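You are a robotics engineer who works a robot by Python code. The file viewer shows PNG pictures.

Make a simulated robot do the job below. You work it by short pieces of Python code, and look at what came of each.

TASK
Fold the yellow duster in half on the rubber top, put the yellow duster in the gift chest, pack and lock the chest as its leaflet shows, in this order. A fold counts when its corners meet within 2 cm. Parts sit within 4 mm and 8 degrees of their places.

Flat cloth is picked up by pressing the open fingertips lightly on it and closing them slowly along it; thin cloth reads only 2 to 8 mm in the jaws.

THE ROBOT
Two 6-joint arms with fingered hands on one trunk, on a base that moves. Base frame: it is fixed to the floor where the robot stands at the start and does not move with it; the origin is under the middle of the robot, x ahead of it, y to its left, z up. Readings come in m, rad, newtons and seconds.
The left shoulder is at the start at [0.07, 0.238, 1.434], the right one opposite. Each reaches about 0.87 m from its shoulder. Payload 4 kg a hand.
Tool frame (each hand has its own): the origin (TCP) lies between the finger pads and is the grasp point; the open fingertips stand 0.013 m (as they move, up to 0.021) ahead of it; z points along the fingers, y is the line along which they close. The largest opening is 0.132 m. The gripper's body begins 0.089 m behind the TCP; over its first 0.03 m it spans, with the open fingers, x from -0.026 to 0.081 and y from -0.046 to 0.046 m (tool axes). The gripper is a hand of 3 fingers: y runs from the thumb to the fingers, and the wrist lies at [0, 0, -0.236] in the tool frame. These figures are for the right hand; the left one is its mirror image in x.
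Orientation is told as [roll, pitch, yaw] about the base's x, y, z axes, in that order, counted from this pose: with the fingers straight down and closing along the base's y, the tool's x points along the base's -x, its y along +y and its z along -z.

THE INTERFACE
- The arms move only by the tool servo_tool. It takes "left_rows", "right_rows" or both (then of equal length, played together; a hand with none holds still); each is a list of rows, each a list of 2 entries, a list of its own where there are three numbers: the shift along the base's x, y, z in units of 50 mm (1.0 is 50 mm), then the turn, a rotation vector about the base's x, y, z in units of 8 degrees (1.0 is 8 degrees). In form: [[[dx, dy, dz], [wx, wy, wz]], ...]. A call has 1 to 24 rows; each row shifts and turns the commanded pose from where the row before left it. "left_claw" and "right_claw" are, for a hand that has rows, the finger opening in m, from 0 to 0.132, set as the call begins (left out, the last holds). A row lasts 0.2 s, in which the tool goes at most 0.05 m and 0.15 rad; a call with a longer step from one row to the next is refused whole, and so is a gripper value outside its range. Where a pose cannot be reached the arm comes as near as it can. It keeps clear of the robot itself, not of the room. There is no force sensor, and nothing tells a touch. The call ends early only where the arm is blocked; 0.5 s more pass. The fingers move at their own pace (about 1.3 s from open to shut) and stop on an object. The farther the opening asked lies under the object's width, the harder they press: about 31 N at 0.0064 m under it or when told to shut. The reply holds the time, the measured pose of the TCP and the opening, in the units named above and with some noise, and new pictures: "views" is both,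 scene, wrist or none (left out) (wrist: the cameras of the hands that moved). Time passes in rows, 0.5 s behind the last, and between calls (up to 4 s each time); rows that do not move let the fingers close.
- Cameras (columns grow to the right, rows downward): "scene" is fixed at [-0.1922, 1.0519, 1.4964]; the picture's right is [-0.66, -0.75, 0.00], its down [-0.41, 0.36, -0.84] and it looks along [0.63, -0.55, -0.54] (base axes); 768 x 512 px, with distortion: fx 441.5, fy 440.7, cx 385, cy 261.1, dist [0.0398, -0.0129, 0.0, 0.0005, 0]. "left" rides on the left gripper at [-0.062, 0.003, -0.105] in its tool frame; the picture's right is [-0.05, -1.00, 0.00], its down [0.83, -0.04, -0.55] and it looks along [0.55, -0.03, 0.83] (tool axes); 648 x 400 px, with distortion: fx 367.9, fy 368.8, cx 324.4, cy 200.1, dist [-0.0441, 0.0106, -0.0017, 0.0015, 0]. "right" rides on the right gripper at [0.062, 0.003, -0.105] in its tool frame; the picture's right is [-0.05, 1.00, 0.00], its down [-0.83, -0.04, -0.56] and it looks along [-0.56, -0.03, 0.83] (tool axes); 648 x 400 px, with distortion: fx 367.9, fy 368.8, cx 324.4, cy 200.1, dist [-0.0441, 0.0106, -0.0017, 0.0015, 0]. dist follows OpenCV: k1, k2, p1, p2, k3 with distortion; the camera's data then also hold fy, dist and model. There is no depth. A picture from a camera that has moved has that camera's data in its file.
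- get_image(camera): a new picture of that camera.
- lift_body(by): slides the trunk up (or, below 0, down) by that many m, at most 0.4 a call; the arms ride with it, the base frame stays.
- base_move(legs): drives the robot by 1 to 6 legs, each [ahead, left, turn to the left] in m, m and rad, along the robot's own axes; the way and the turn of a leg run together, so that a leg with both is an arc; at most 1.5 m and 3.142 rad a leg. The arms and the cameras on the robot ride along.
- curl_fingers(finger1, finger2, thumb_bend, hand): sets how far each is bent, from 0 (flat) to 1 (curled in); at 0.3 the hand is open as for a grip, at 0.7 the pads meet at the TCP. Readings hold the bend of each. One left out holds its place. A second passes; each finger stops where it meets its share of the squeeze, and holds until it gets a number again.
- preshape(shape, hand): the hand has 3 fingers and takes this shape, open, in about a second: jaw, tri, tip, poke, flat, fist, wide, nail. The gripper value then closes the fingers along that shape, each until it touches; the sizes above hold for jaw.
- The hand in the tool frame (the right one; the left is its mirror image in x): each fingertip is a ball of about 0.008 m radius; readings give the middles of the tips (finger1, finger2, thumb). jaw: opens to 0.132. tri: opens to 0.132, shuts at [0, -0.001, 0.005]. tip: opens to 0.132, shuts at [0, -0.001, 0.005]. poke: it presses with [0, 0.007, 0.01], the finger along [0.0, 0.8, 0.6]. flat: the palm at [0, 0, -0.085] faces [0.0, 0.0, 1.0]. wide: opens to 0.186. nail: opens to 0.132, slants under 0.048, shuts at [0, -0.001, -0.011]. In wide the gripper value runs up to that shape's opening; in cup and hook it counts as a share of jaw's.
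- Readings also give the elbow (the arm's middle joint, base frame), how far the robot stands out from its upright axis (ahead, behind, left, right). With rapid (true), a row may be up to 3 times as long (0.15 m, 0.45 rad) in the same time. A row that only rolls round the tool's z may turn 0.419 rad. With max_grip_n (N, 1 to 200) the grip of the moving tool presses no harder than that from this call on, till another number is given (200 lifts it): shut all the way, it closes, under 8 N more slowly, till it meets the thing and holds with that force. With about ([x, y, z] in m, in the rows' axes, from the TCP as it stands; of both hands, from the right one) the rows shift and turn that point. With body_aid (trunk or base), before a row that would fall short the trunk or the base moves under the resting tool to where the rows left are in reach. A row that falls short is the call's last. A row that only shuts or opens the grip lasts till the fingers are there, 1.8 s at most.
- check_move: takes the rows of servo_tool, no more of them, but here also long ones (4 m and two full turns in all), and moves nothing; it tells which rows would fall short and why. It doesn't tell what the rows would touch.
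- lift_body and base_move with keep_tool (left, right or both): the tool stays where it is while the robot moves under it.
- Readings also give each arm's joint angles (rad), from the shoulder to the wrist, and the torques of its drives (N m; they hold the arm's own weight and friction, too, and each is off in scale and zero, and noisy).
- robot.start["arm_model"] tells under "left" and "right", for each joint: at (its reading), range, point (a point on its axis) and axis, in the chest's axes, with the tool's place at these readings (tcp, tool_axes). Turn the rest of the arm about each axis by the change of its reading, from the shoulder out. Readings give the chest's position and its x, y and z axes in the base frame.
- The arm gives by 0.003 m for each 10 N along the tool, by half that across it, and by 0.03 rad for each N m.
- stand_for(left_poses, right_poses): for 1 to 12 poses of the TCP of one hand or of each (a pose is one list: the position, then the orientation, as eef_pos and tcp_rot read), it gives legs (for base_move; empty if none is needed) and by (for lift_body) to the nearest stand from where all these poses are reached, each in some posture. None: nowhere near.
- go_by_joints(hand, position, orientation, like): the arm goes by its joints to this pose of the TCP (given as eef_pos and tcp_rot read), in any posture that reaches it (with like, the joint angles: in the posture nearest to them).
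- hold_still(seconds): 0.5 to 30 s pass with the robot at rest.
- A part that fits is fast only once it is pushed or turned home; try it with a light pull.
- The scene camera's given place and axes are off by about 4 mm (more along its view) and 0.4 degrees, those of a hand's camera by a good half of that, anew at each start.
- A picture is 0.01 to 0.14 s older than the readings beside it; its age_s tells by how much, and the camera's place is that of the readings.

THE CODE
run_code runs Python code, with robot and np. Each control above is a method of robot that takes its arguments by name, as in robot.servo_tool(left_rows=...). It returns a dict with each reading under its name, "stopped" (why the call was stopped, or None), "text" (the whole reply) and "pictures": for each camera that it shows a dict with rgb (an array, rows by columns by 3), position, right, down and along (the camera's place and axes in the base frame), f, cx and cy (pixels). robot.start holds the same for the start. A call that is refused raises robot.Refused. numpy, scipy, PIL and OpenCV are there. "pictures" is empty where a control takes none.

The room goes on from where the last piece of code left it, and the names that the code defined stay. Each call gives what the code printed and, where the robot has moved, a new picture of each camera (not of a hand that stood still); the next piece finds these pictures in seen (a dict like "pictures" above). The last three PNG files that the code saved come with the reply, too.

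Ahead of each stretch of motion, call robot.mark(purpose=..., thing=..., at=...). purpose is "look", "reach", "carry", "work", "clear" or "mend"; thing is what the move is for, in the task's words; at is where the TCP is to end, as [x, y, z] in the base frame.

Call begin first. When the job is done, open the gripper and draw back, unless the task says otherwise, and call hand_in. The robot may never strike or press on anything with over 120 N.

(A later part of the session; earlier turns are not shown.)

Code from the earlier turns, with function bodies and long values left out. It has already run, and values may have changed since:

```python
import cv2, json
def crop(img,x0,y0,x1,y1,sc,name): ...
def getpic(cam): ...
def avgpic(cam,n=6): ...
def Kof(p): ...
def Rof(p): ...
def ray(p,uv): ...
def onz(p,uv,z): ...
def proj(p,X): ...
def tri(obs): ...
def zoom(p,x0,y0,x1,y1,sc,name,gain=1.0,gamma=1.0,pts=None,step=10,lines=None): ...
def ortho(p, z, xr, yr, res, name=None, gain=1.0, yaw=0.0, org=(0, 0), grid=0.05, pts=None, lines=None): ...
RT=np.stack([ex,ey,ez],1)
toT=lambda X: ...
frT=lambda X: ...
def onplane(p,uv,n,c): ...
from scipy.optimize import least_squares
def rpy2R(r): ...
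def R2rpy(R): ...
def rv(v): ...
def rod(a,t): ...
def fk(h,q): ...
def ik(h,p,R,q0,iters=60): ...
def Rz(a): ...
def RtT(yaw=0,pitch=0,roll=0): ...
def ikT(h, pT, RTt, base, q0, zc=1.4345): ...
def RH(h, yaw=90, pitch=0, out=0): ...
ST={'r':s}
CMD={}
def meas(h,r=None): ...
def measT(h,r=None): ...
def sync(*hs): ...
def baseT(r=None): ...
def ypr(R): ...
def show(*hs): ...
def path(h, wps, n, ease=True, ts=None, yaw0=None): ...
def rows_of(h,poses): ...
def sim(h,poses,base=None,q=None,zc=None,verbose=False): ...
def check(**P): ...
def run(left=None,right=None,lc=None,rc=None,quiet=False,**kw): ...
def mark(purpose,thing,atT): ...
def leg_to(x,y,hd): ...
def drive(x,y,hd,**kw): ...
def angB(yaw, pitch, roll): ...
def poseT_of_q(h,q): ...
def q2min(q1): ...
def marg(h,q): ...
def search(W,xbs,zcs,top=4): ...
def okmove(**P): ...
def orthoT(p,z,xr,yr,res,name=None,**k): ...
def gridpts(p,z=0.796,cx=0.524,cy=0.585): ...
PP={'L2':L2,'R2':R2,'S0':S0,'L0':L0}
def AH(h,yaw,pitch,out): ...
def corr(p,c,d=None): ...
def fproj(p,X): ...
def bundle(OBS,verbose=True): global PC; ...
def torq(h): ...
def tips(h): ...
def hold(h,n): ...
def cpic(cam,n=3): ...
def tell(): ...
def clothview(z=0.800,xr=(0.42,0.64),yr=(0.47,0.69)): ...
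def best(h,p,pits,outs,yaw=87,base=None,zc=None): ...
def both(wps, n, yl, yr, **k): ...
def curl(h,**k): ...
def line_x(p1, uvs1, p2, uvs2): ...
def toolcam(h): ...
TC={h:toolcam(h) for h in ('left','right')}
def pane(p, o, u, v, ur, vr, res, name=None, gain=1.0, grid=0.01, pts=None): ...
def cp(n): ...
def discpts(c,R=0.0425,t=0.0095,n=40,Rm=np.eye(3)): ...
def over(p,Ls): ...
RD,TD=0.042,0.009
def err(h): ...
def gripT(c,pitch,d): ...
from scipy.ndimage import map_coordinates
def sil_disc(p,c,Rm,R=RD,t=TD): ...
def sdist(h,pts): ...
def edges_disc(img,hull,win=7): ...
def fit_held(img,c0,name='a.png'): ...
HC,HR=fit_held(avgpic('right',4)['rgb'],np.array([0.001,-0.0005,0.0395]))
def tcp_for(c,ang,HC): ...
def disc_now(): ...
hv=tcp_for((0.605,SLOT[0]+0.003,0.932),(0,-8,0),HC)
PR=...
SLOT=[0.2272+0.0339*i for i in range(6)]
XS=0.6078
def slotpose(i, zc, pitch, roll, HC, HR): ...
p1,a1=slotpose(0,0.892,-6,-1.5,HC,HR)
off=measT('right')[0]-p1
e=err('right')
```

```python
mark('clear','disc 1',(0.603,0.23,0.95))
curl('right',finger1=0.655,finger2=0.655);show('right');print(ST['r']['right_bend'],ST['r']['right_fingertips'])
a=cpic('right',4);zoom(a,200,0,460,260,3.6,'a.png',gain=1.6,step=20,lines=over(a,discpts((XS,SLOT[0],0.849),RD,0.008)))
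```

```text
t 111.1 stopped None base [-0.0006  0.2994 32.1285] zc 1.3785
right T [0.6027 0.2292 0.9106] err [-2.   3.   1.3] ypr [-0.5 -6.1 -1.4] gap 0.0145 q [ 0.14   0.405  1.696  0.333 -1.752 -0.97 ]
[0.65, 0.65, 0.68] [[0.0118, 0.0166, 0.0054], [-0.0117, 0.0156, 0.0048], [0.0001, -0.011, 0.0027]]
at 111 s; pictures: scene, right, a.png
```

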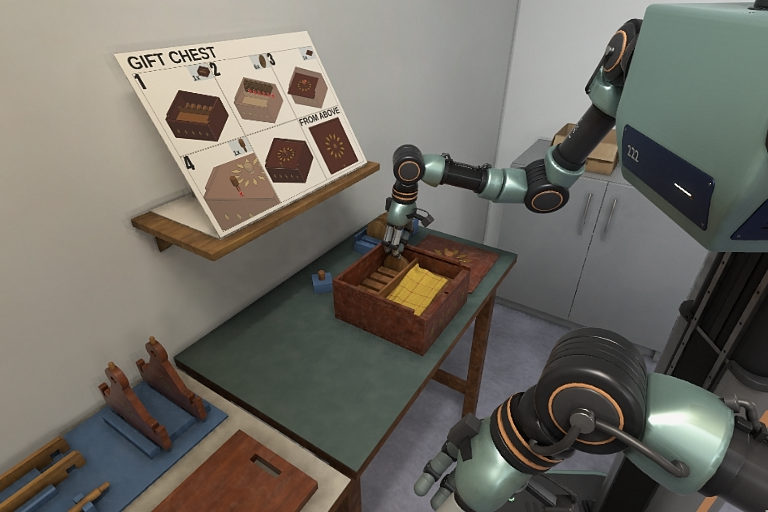

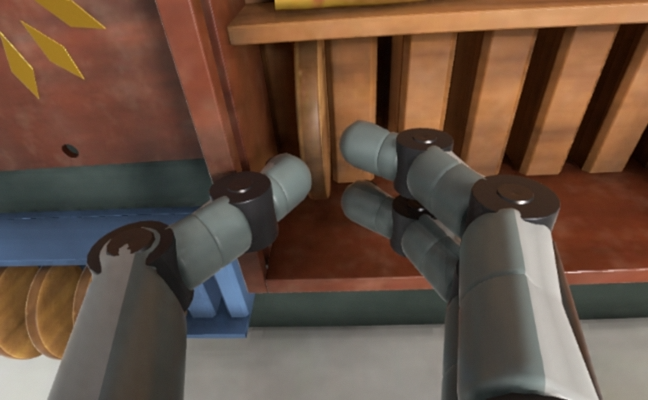

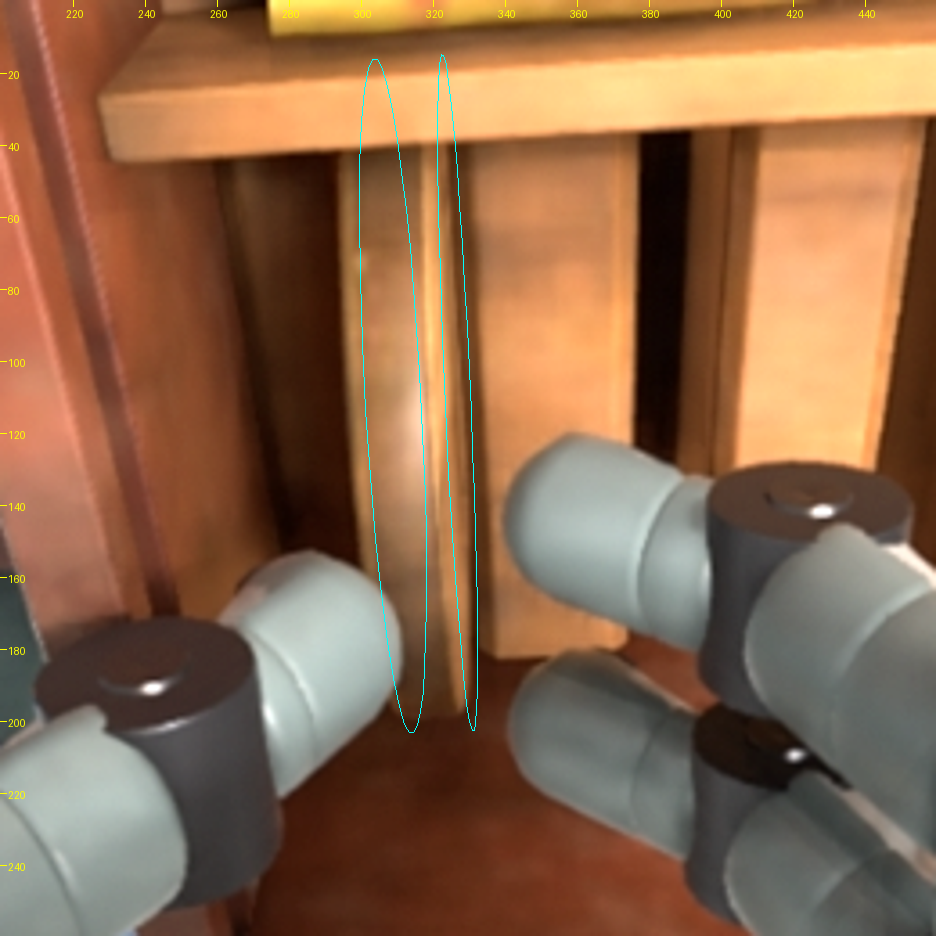

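```python
TD=0.0082
DC=[np.array([0.7523,0.1305-0.034*i,0.849]) for i in range(6)]
ERR={'rack':np.array([-0.002,0.0014,-0.0004]),'slot':np.array([-0.001,0.003,0.0003])}
def shelf_ok(P):
    # wrist and hand body must keep off the shelf (x'>0.66, y'>0.22, z>1.095)
    m=9
    for p,R in P:
        for k,r in ((0.10,0.05),(0.15,0.045),(0.20,0.045),(0.236,0.055)):
            c=p-R[:,2]*k;d=np.array([max(0.66-c[0],0),max(0.22-c[1],0),max(1.095-c[2],0)]);m=min(m,np.linalg.norm(d)-r)
    return m
def to_rack(i,d=0.008):
    p0=CMD['right'][0];g=gripT(DC[i],-8,d);e=ERR['rack']
    wps=[((p0[0],p0[1],0.945),(0,-9,0))]
    if p0[1]>0.24: wps.append(((0.607,0.20,0.962),(0,-12,0)))
    wps+=[((0.665,min(0.135,g[1]+0.06),0.955),(0,-11,0)),(g-e+[-0.002,0,0.04],(0,-8,0)),(g-e+[0,0,0.021],(0,-8,0))]
    L=sum(np.linalg.norm(np.subtract(a[0],b[0])) for a,b in zip(wps,[(p0,0)]+wps))
    PR=path('right',wps,int(np.ceil(L/0.034))+1);sim('right',PR);sc=shelf_ok(PR);print('shelf room %.3f'%sc)
    assert sc>0.015 and okmove(right=PR)
    mark('reach','disc %d'%(i+1),g)
    run(right=PR[:2],quiet=True) if False else None
    run(right=PR,rc=0.015)
    e=err('right');a=cpic('right',3)
    return g,e,a
def see_disc(a,c):
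    # lateral offset (mm) of a rack disc's top against the model, from its silhouette
    f0=lambda w:sil_disc(a,frT(c+[w[0],w[1],0]),RT@rv([w[2],0,0]))
    def hull(w):
        P=np.vstack(discpts(c+[w[0],w[1],0],RD,TD,120,rv([w[2],0,0])));return cv2.convexHull(fproj(a,frT(P)).astype(np.float32))[:,0]
    w=np.zeros(3)
    for it in range(3):
        pts=edges_disc(a['rgb'],hull(w));f=lambda w:np.r_[sdist(hull(w),pts),w/[0.003,0.003,0.03]*0.4]
        w=least_squares(f,w,loss='soft_l1',f_scale=0.5,x_scale=[1e-3,1e-3,1e-2],jac=lambda w:np.array([(f(w+dv)-f(w-dv))/(2*dv.sum()) for dv in np.diag([1e-4,1e-4,2e-3])]).T).x
    off=np.array([w[0],w[1]-0.035*w[2],0]);print('disc off mm',np.round(off*1000,1),'lean %.1f'%np.degrees(w[2]),'n',len(pts),'rms %.2f'%np.sqrt(np.mean(sdist(hull(w),pts)**2)))
    return off,len(pts)
def pick(i,d=0.008):
    global HC,HR
    g,e,a=to_rack(i,d);off,n=see_disc(a,DC[i])
    assert n>30 and np.abs(off).max()<0.004
    g=g+off
    run(right=path('right',[(g-e,(0,-8,0))],3));o=measT('right')[0]-g;print('off target',o*1000);ERR['rack']=err('right')
    assert np.abs(o).max()<0.003
    run(right=hold('right',1),rc=0.0,max_grip_n=12,quiet=True);print('gap',ST['r']['right_finger_gap'],ST['r']['right_fingertips'])
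    HC,HR=fit_held(avgpic('right',3)['rgb'],np.array([0.0005,-0.0003,0.039]))
pick(1)
```

```text
right model: margin (0.237, 1) err 0.0000 q end [ 0.45  0.67  1.03  0.56 -1.44 -1.34]
shelf room 0.025
t 113.5 stopped None base [-0.0006  0.2994 32.1285] zc 1.378
right T [0.7484 0.0965 0.9073] err [-0.6  1.4 -1.2] ypr [-0.1 -7.7  0. ] gap 0.0173 q [ 0.433  0.672  1.052  0.569 -1.447 -1.325]
disc off mm [ 1.  -1.2  0. ] lean 1.3 n 87 rms 0.79
t 114.5 stopped None base [-0.0006  0.2994 32.1285] zc 1.378
right T [0.7475 0.0951 0.8875] err [-1.1  1.1 -0.9] ypr [-0.1 -7.7  0. ] gap 0.0173 q [ 0.433  0.651  0.997  0.555 -1.395 -1.344]
off target [-0.518  -0.2111  0.3747]
gap 0.0062 [[0.0114, 0.009, 0.0051], [-0.0119, 0.0095, 0.0051], [0.0006, -0.0125, 0.0039]]
held: centre mm [-2.6 -2.  52. ] tilt -1.21 yaw -0.04 t 9.1 n 82 rms 1.15
at 116 s; pictures: scene, right, a.png
```

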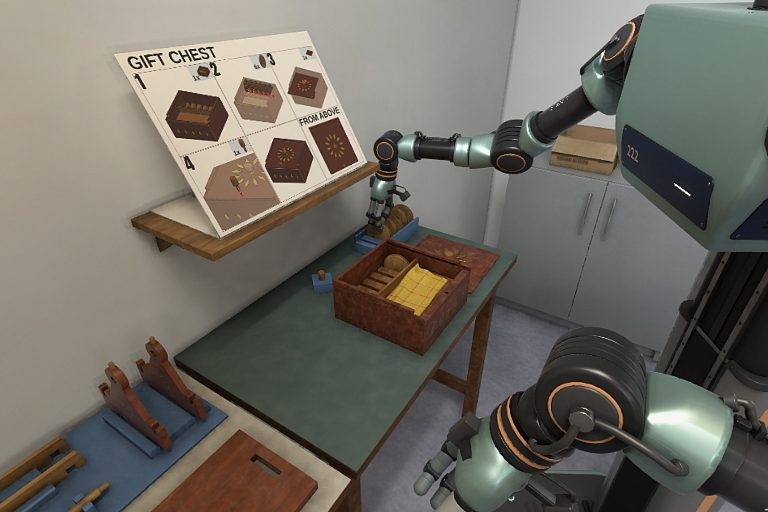

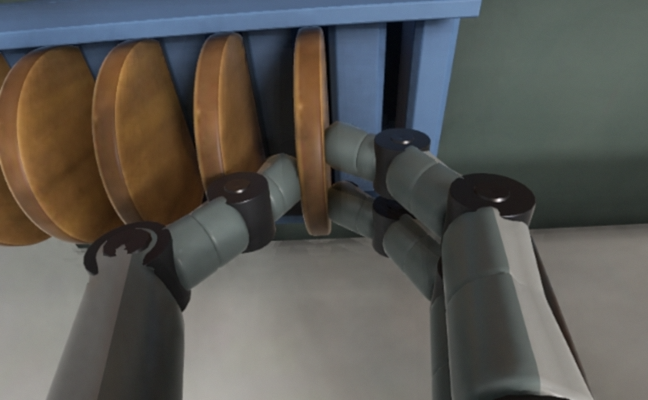

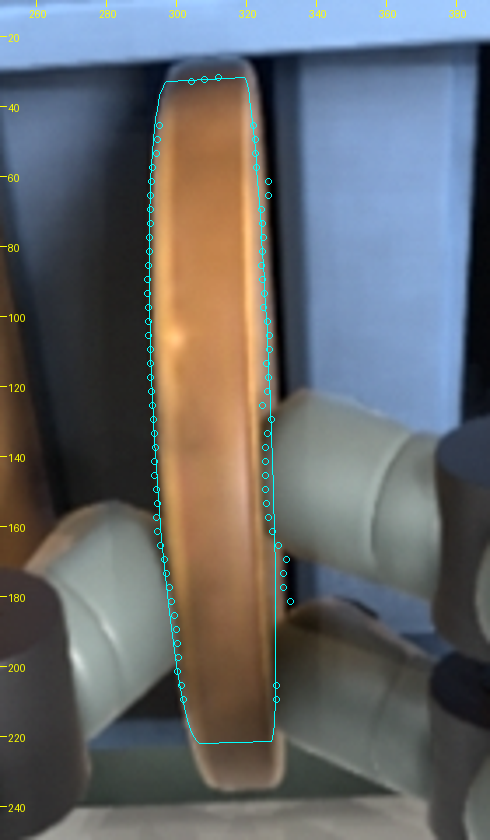

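```python
def fit_held(img,c0,name='a.png'):
    p=TC['right'];v=np.r_[c0,0,0,TD]
    RM=lambda v:rv([v[3],0,0])@rv([0,0,v[4]])
    for it in range(3):
        pts=edges_disc(img,sil_disc(p,v[:3],RM(v),t=v[5]))
        pts=np.array([q for q in pts if not (q[0]>318 and 122<q[1]<232) and q[1]<226])
        f=lambda w:np.r_[sdist(sil_disc(p,w[:3],RM(w),t=w[5]),pts),(w[:3]-c0)/[0.0003,0.003,0.0002],w[3]/0.03*0.5,(w[4]+0.003)/0.01*0.5,(w[5]-TD)/0.0003*0.5]
        v=least_squares(f,v,loss='soft_l1',f_scale=0.5,x_scale=[1e-3]*3+[1e-2]*2+[1e-3],jac=lambda w:np.array([(f(w+dv)-f(w-dv))/(2*dv.sum()) for dv in np.diag([1e-4]*3+[2e-3]*2+[1e-4])]).T).x
    h=sil_disc(p,v[:3],RM(v),t=v[5])
    print('held: centre mm',np.round(v[:3]*1000,1),'tilt %.2f yaw %.2f t %.1f'%(np.degrees(v[3]),np.degrees(v[4]),v[5]*1000),'n',len(pts),'rms %.2f'%np.sqrt(np.mean(sdist(h,pts)**2)))
    if name: zoom(img,250,10,390,250,3.5,name,gain=1.6,step=20,pts=pts,lines=[np.vstack([h,h[:1]])])
    return v[:3],RM(v)
def lift_out(i,k):
    global HC,HR
    p,R=measT('right');c0=R.T@(DC[i]-p);print('by geometry',c0*1000)
    mark('carry','disc %d'%(i+1),(0.604,SLOT[k],0.89))
    run(right=path('right',[(CMD['right'][0]+[0,0,0.06],(0,-8,0))],4),quiet=True)
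    HC,HR=fit_held(avgpic('right',3)['rgb'],c0)
lift_out(1,1)
```

```text
by geometry [ 0.6977  1.4647 38.6654]
held: centre mm [ 1.1 -0.5 38.7] tilt -1.33 yaw -0.33 t 8.2 n 70 rms 0.45
at 117 s; pictures: scene, right, a.png
```

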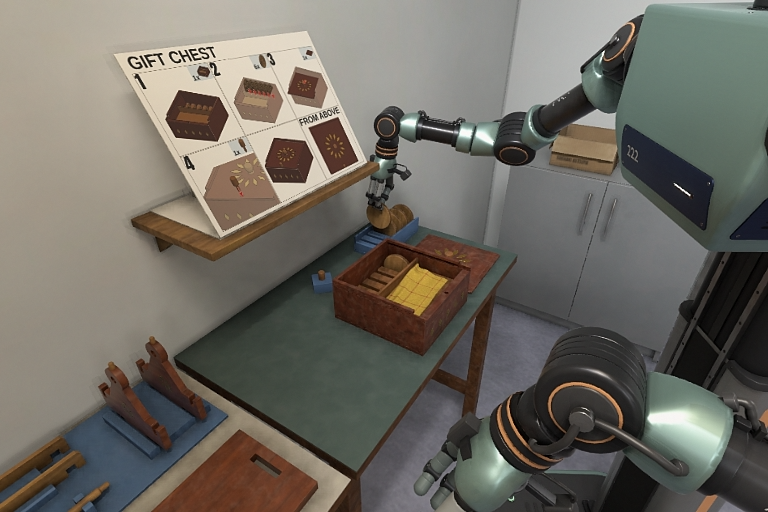

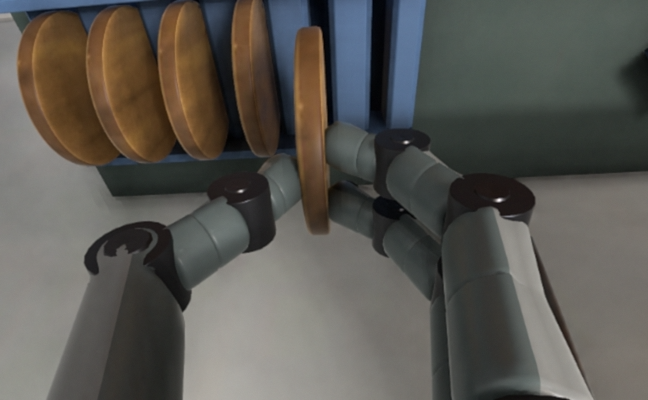

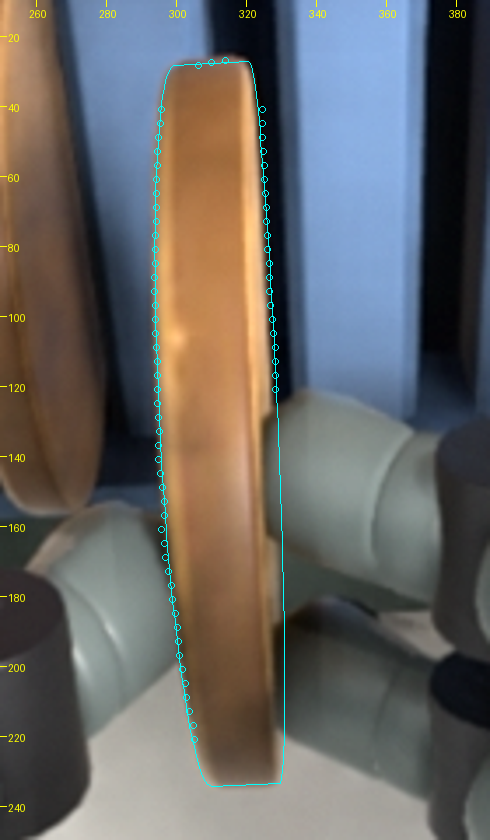

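```python
def carry(k,pitch=-6,roll=0.0):
    e=ERR['slot'];p0=CMD['right'][0];p1,a1=slotpose(k,0.893,pitch,roll,HC,HR);p1c=p1-e
    wps=[((0.685,min(0.135,p0[1]+0.05),0.98),(0,-11,0)),((0.612,0.172,1.004),(0,-13,0))]
    if k>=3: wps.append(((0.598,0.26,1.002),(0,-14,0)))
    wps+=[((0.598,p1c[1]-0.004,0.992),(0,-12,0)),(p1c+[-0.002,0,0.03],(a1[0],pitch-2,a1[2])),(p1c,a1)]
    L=sum(np.linalg.norm(np.subtract(a[0],b[0])) for a,b in zip(wps,[(p0,0)]+wps))
    PR=path('right',wps,int(np.ceil(L/0.028))+1);sim('right',PR);sc=shelf_ok(PR)
    B=np.array([p+R@HC-[0,0,RD] for p,R in PR]);lo=min([b[2] for b in B if 0.18<b[1]<0.212] or [9]);print('shelf room %.3f, disc bottom over the wall %.3f'%(sc,lo))
    assert sc>0.015 and lo>0.917 and okmove(right=PR)
    run(right=PR);disc_now();ERR['slot']=err('right');print('off',(measT('right')[0]-p1)*1000)
    return p1
def insert(k,zc,pitch=-6,roll=0.0):
    e=err('right');p2,a2=slotpose(k,zc,pitch,roll,HC,HR);pm,am=slotpose(k,0.888,pitch,roll,HC,HR)
    run(right=path('right',[(pm-e,am),(p2-e,a2)],5,ts=[0.25,1]));disc_now();print('off',(measT('right')[0]-p2)*1000,torq('right'))
    return measT('right')[0]-p2
def seated(ks,name='a.png'):
    a=cpic('right',4);zoom(a,100,0,560,280,3,name,gain=1.6,step=20,lines=[L for k in ks for L in over(a,discpts((XS,SLOT[k],0.848),RD,TD))])
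p1=carry(1)
if np.abs(measT('right')[0]-p1).max()<0.003:
    o=insert(1,0.852)
    if abs(o[2])<0.003:
        mark('clear','disc 2',(0.603,SLOT[1],0.945))
        run(right=hold('right',1),rc=0.014,quiet=True);seated([0,1])
```

```text
right model: margin (0.093, 9) err 0.0000 q end [ 0.22  0.33  1.68  0.26 -1.83 -0.99]
shelf room 0.024, disc bottom over the wall 0.922
t 120.1 stopped None base [-0.0006  0.2994 32.1285] zc 1.379
right T [0.6044 0.2609 0.9303] err [-1.4  1.4 -1. ] ypr [-0.4 -5.8 -1.5] gap 0.0061 q [ 0.22   0.316  1.696  0.246 -1.838 -0.99 ]
disc centre [0.6073 0.2595 0.8917] lean -0.14 yaw -0.04 bottom [0.6073 0.2594 0.8497]
off [-0.3874 -1.5517 -1.2633]
t 121.6 stopped None base [-0.0006  0.2994 32.1285] zc 1.379
right T [0.6045 0.2632 0.8915] err [-1.7  2.2 -0. ] ypr [-0.4 -5.9 -1.5] gap 0.0061 q [ 0.197  0.284  1.604  0.209 -1.724 -1.012]
disc centre [0.6074 0.2617 0.8529] lean -0.14 yaw -0.09 bottom [0.6074 0.2616 0.8109]
off [-0.3578  0.7284  0.9367] [ 9.    3.51  6.73 -0.45  0.31 -0.15]
at 123 s; pictures: scene, right, a.png
```

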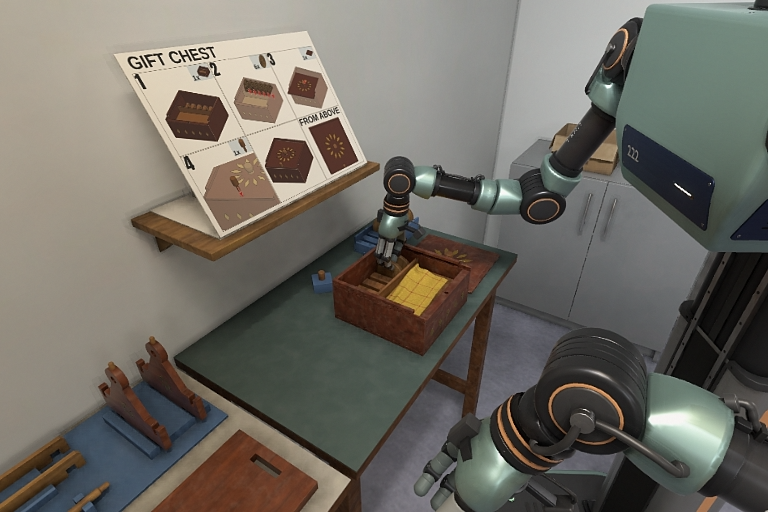

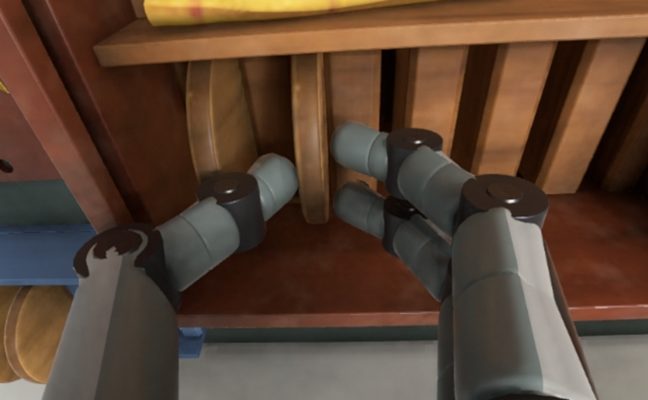

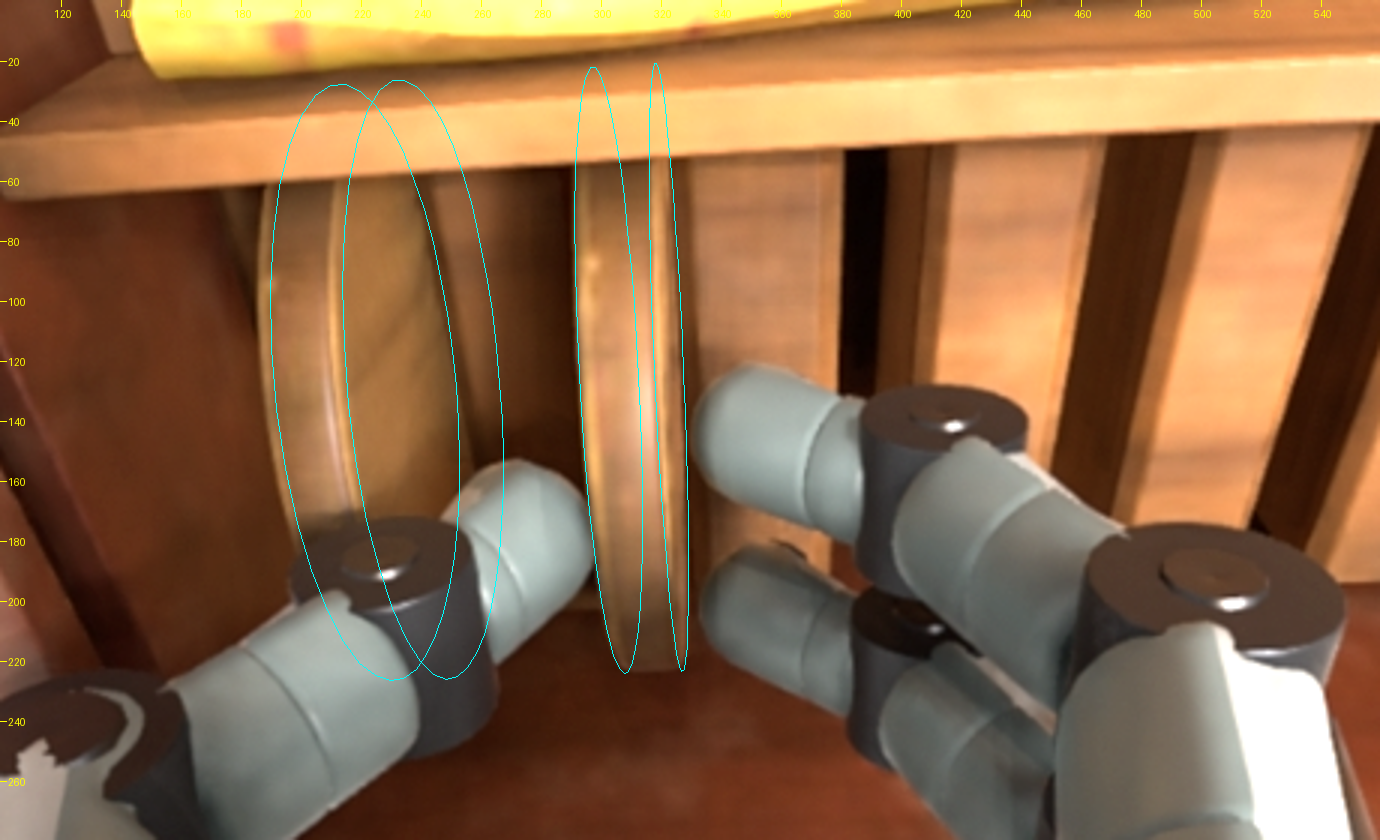

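```python
def pick(i,d=0.008):
    g,e,a=to_rack(i,d);off,n=see_disc(a,DC[i])
    assert n>30 and np.abs(off).max()<0.004
    g=g+off*[0,0.6,0]
    run(right=path('right',[(g-e,(0,-8,0))],3),quiet=True);o=measT('right')[0]-g;print('off target',o*1000);ERR['rack']=err('right')
    assert np.abs(o).max()<0.003
    run(right=hold('right',1),rc=0.0,max_grip_n=12,quiet=True);print('gap',ST['r']['right_finger_gap'],ST['r']['right_fingertips'])
    assert 0.003<ST['r']['right_finger_gap']<0.010
def cycle(i):
    pick(i);lift_out(i,i);ERR['slot']=np.array([-0.0014,0.002,-0.0003])
    p1=carry(i)
    assert np.abs(measT('right')[0]-p1).max()<0.003
    o=insert(i,0.8515)
    assert abs(o[2])<0.003
    mark('clear','disc %d'%(i+1),(0.603,SLOT[i],0.945))
    run(right=hold('right',1),rc=0.014,quiet=True);seated([i-1,i],'b.png')
cycle(2)
```

```text
right model: margin (0.192, 1) err 0.0000 q end [ 0.41  0.74  1.01  0.64 -1.41 -1.38]
shelf room 0.028
t 125.1 stopped None base [-0.0006  0.2994 32.1285] zc 1.3789
right T [0.7472 0.0616 0.9093] err [-0.8  0.3  0.3] ypr [-0.  -8.   0.1] gap 0.0153 q [ 0.384  0.744  1.049  0.651 -1.419 -1.356]
disc off mm [ 1.4 -1.3  0. ] lean 1.5 n 85 rms 0.72
off target [-0.2013  3.27   -0.2253]
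Traceback (most recent call last):
  File "code69", line 18, in <module>
    cycle(2)
    ~~~~~^^^
  File "code69", line 11, in cycle
    pick(i);lift_out(i,i);ERR['slot']=np.array([-0.0014,0.002,-0.0003])
    ~~~~^^^
  File "code69", line 7, in pick
    assert np.abs(o).max()<0.003
           ^^^^^^^^^^^^^^^^^^^^^
AssertionError
at 126 s; pictures: scene, right
```

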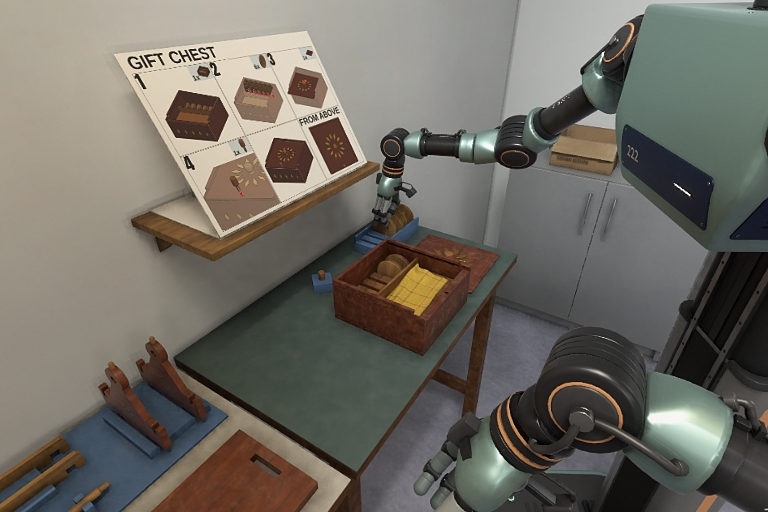

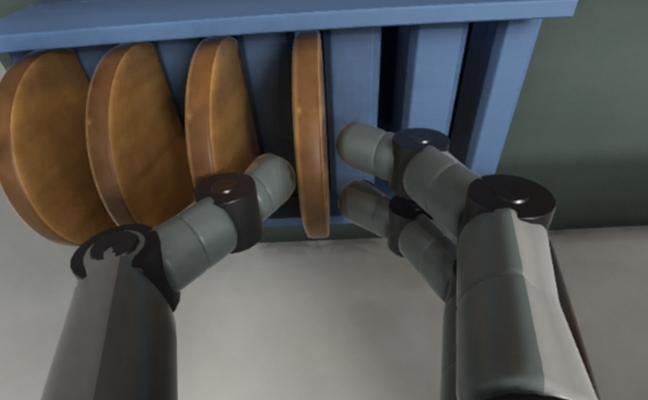

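```python
E0=np.array([-0.0013,0.0019,-0.0004])
def errf(): return 0.7*E0+0.3*err('right')
def insert(k,zc,pitch=-6,roll=0.0):
    e=errf();p2,a2=slotpose(k,zc,pitch,roll,HC,HR);pm,am=slotpose(k,0.888,pitch,roll,HC,HR)
    run(right=path('right',[(pm-e,am),(p2-e,a2)],5,ts=[0.25,1]),quiet=True);disc_now();print('off',(measT('right')[0]-p2)*1000,torq('right'))
    return measT('right')[0]-p2
def close_disc():
    run(right=hold('right',1),rc=0.0,max_grip_n=12,quiet=True);print('gap',ST['r']['right_finger_gap'],ST['r']['right_fingertips'])
    assert 0.003<ST['r']['right_finger_gap']<0.010
def pick(i,d=0.008):
    ERR['rack']=E0.copy();g,e,a=to_rack(i,d);off,n=see_disc(a,DC[i])
    assert n>30 and np.abs(off).max()<0.005
    dy=0.7*(off[1]-(e-E0)[1]);print('dy %.1f'%(dy*1000))   # seen relative to the hand, so the reading's noise cancels
    run(right=path('right',[(g+[0,dy,0]-E0,(0,-8,0))],3),quiet=True);o=measT('right')[0]-g;print('off target',o*1000)
    assert np.abs(o).max()<0.004
    close_disc()
def place(i):
    lift_out(i,i);ERR['slot']=E0.copy()
    p1=carry(i)
    assert np.abs(measT('right')[0]-p1).max()<0.003
    o=insert(i,0.8515)
    assert abs(o[2])<0.0035
    mark('clear','disc %d'%(i+1),(0.603,SLOT[i],0.945))
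    run(right=hold('right',1),rc=0.014,quiet=True);seated([i-1,i],'b.png')
close_disc();place(2)
```

```text
gap 0.0069 [[0.0126, 0.0105, 0.0054], [-0.0121, 0.0099, 0.0053], [0.0, -0.0107, 0.0032]]
by geometry [-0.2323 -2.2363 38.3982]
held: centre mm [ 0.1 -0.8 38.4] tilt -0.15 yaw -0.42 t 8.3 n 69 rms 0.36
right model: margin (0.066, 10) err 0.0000 q end [ 0.27  0.24  1.64  0.18 -1.83 -1.  ]
shelf room 0.024, disc bottom over the wall 0.924
t 132.6 stopped None base [-0.0006  0.2994 32.1285] zc 1.3807
right T [0.6039 0.2951 0.9318] err [-1.3  1.1  0.2] ypr [-0.5 -5.8 -0.1] gap 0.0069 q [ 0.264  0.227  1.663  0.176 -1.838 -1.   ]
disc centre [0.6077 0.2943 0.8936] lean 0.11 yaw -0.09 bottom [0.6077 0.2944 0.8516]
off [ 0.0251 -0.7884  0.5916]
disc centre [0.6065 0.2966 0.8531] lean 0.11 yaw -0.04 bottom [0.6065 0.2967 0.8111]
off [-1.1815  1.5341  1.5916] [ 9.13  3.36  6.54 -0.36  0.29 -0.13]
at 135 s; pictures: scene, right, a.png, b.png
```

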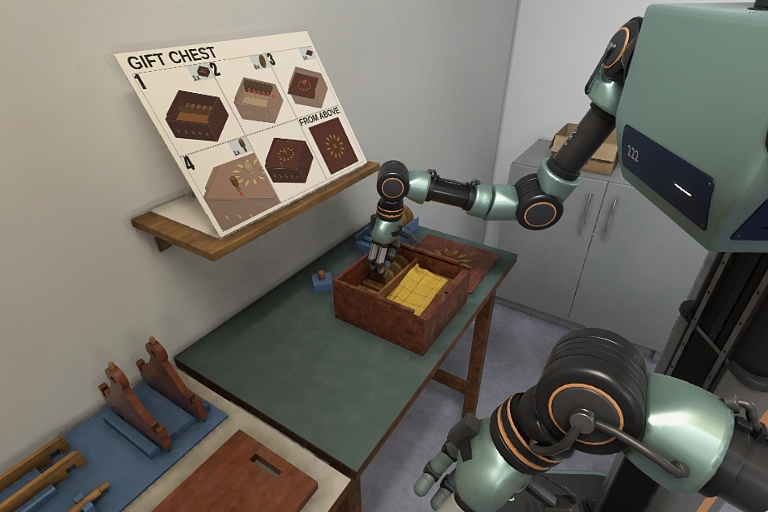

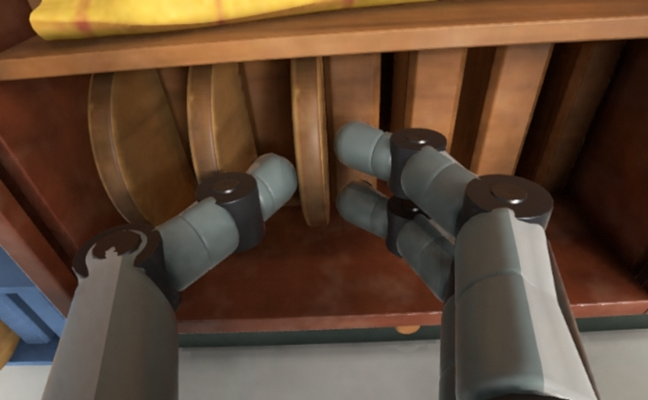

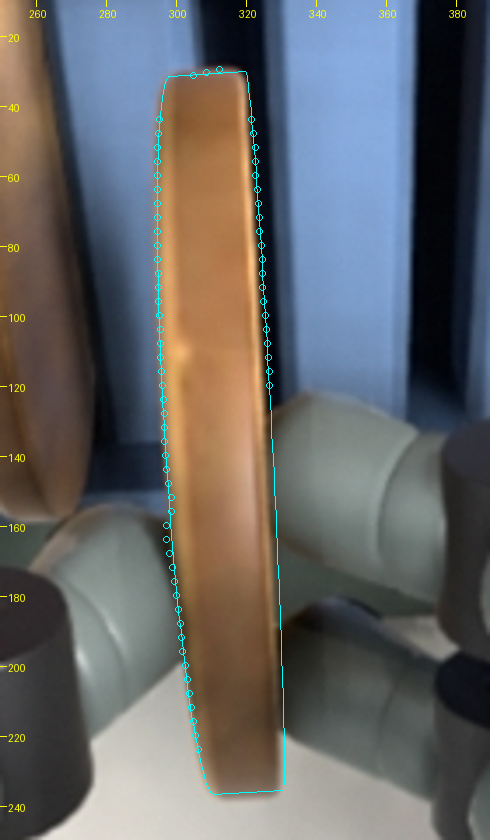

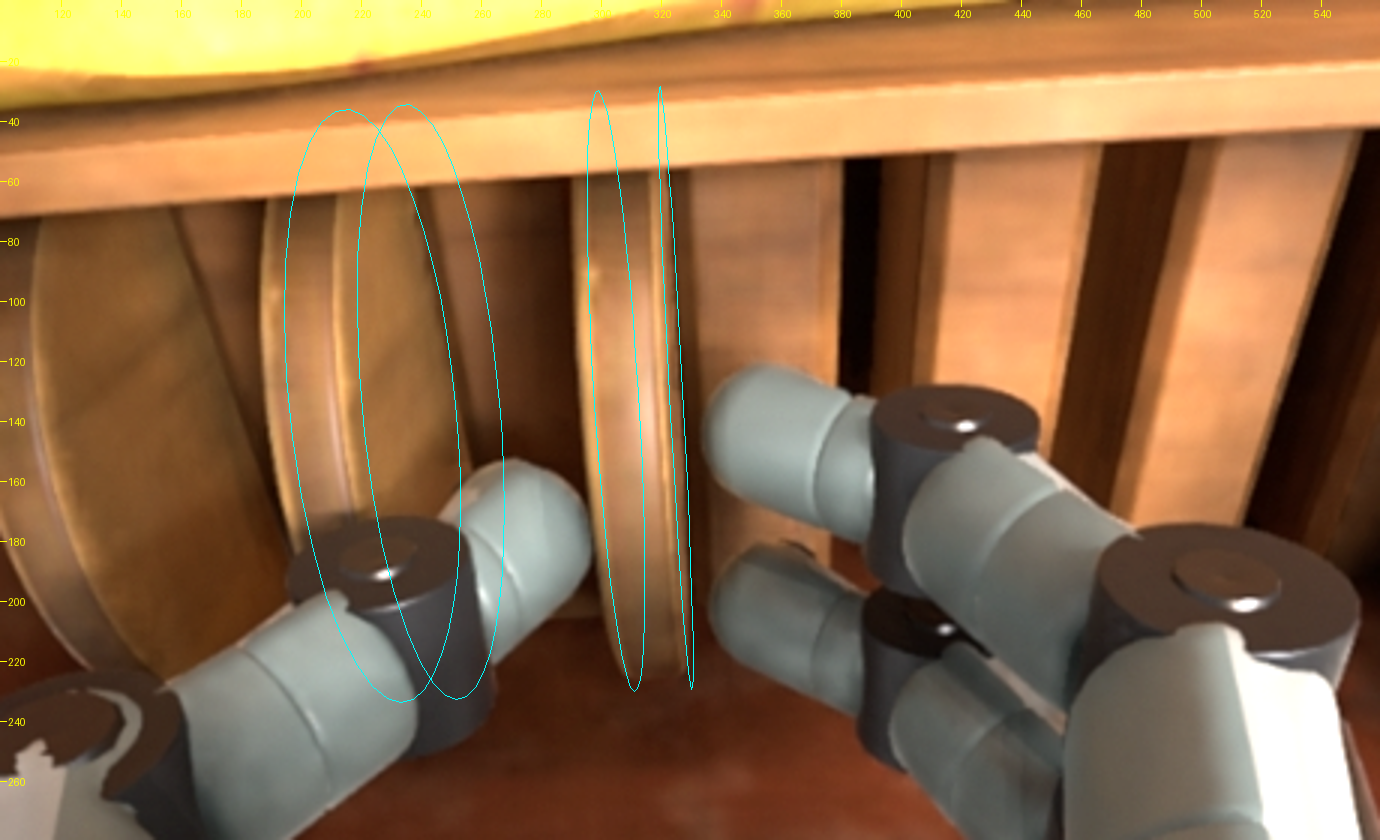

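```python
pick(3);place(3)
```

```text
right model: margin (0.178, 2) err 0.0000 q end [ 0.39  0.79  0.95  0.7  -1.37 -1.43]
shelf room 0.029
t 138.4 stopped None base [-0.0006  0.2994 32.1285] zc 1.3797
right T [0.7488 0.0275 0.9079] err [ 0.5  0.9 -0.6] ypr [-0.2 -7.8 -0. ] gap 0.0157 q [ 0.372  0.796  0.995  0.709 -1.382 -1.408]
disc off mm [ 1.1 -1.5  0. ] lean 1.3 n 86 rms 0.75
dy -0.3
off target [ 1.2611 -0.1338  0.0747]
gap 0.0066 [[0.0126, 0.0099, 0.0055], [-0.0115, 0.0108, 0.0055], [-0.0002, -0.0105, 0.004]]
by geometry [ 1.2288  0.6483 38.4935]
held: centre mm [ 1.3 -0.4 38.5] tilt -0.18 yaw -0.32 t 8.4 n 70 rms 0.41
right model: margin (0.065, 12) err 0.0000 q end [ 0.33  0.14  1.58  0.08 -1.82 -1.02]
shelf room 0.023, disc bottom over the wall 0.924
t 146.2 stopped None base [-0.0006  0.2994 32.1285] zc 1.3801
right T [0.6051 0.3281 0.9319] err [-1.3  0.6  0.1] ypr [-0.5 -6.  -0.3] gap 0.0066 q [ 0.319  0.127  1.604  0.068 -1.836 -1.021]
disc centre [0.6078 0.3276 0.8935] lean -0.08 yaw -0.16 bottom [0.6078 0.3275 0.8515]
off [ 0.0265 -1.269   0.4795]
disc centre [0.6064 0.3283 0.8536] lean -0.08 yaw -0.16 bottom [0.6064 0.3282 0.8116]
off [-1.4289 -0.5396  2.0795] [ 9.76  1.46  6.64 -0.38  0.25 -0.17]
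at 149 s; pictures: scene, right, a.png, b.png
```

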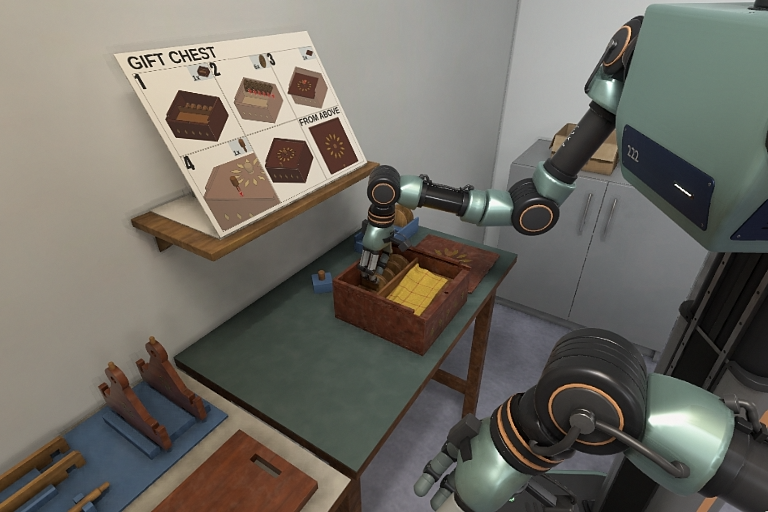

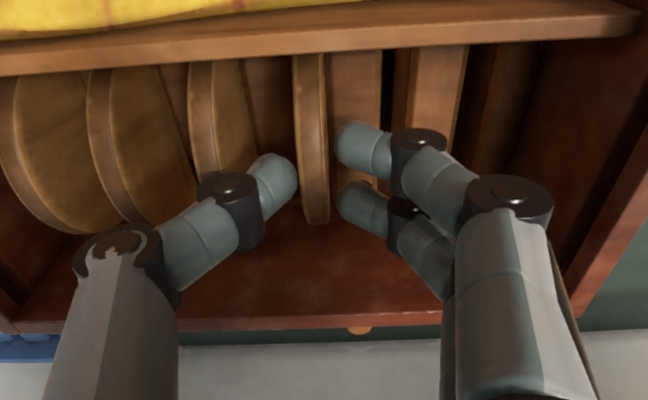

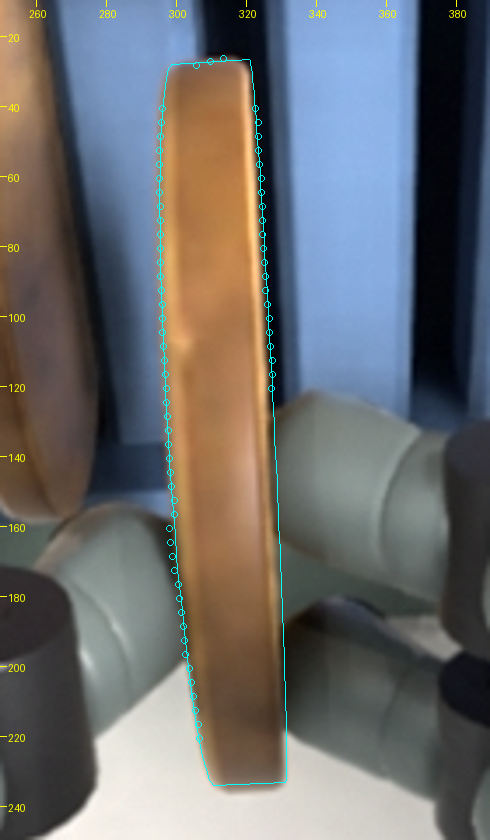

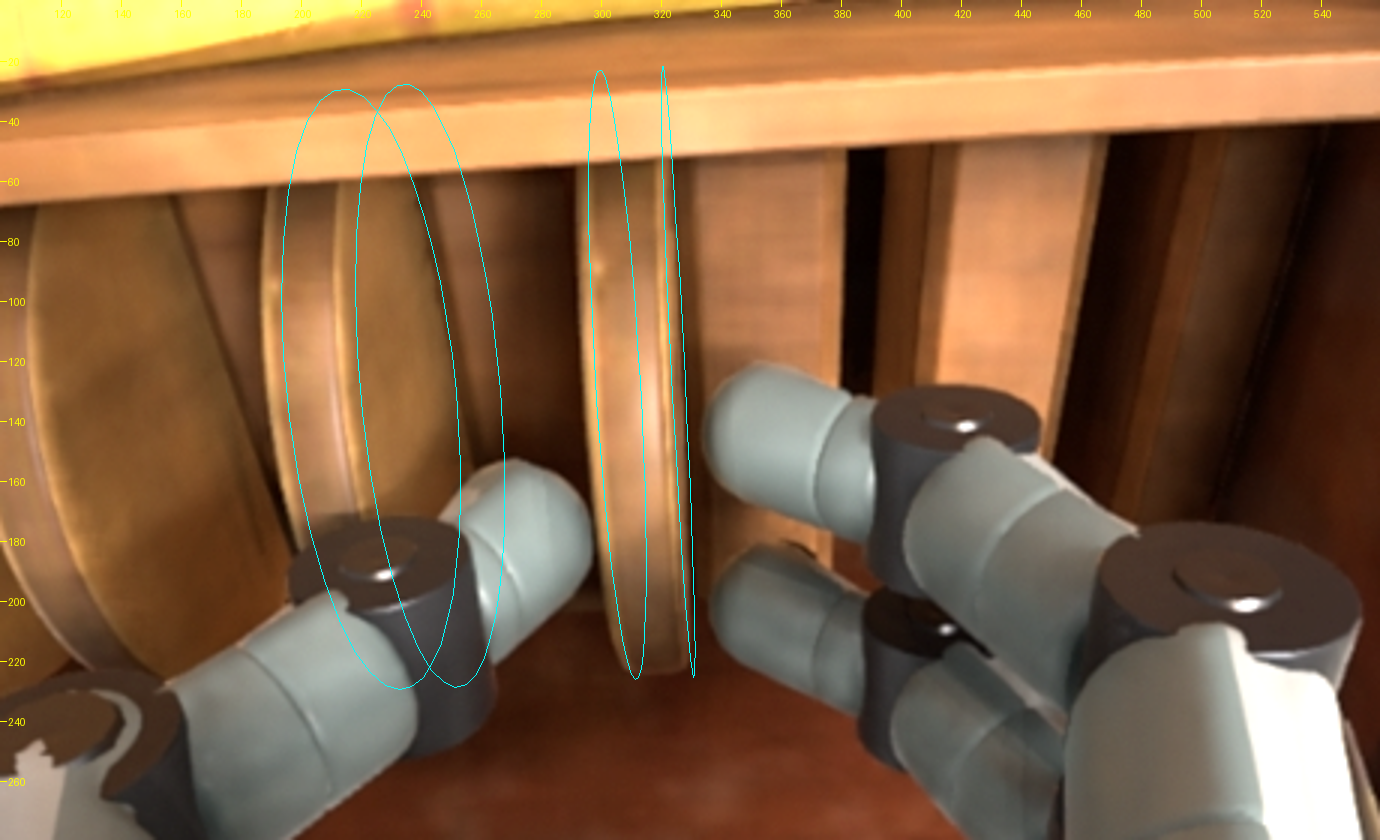

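```python
pick(4);place(4)
a=cpic('right',5);pane(a,(0,0,0.8455),(0,-1,0),(1,0,0),(-0.46,-0.33),(0.56,0.66),0.00013,'c.png',gain=3.5)
pane(a,(0,0,0.9115),(0,-1,0),(1,0,0),(-0.46,-0.33),(0.53,0.67),0.00015,'a.png',gain=2.5);
```

```text
right model: margin (0.171, 2) err 0.0000 q end [ 0.38  0.84  0.89  0.76 -1.34 -1.5 ]
shelf room 0.028
t 153.2 stopped None base [-0.0006  0.2994 32.1285] zc 1.3785
right T [ 0.7471 -0.0057  0.9072] err [-1.2  1.7 -1.3] ypr [-0.1 -7.8 -0. ] gap 0.0159 q [ 0.356  0.85   0.937  0.773 -1.347 -1.475]
disc off mm [ 0.2 -1.4  0. ] lean 1.6 n 87 rms 0.76
dy -0.8
off target [ 0.7337 -0.6246 -0.3253]
gap 0.0075 [[0.0118, 0.0097, 0.0048], [-0.0121, 0.0102, 0.0043], [-0.0007, -0.0115, 0.0029]]
by geometry [ 0.35    0.5908 38.0096]
held: centre mm [ 0.4 -0.4 38. ] tilt -0.48 yaw -0.22 t 8.1 n 69 rms 0.36
right model: margin (0.062, 13) err 0.0000 q end [ 0.38  0.05  1.51 -0.02 -1.81 -1.03]
shelf room 0.024, disc bottom over the wall 0.925
t 161.4 stopped None base [-0.0006  0.2994 32.1285] zc 1.3796
right T [0.6027 0.3641 0.9308] err [-2.8  2.5 -0.4] ypr [-0.1 -5.8 -0.7] gap 0.0075 q [ 0.374  0.031  1.531 -0.033 -1.822 -1.031]
disc centre [0.6062 0.3633 0.8929] lean -0.22 yaw 0.07 bottom [0.6062 0.3631 0.8509]
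off [-1.4921  0.6035 -0.0408]
disc centre [0.6082 0.362  0.8512] lean -0.22 yaw 0.07 bottom [0.6082 0.3618 0.8092]
off [ 0.5259 -0.7033 -0.2408] [10.44 -0.02  6.45 -0.44  0.31 -0.16]
at 164 s; pictures: scene, right, b.png, c.png, a.png
```

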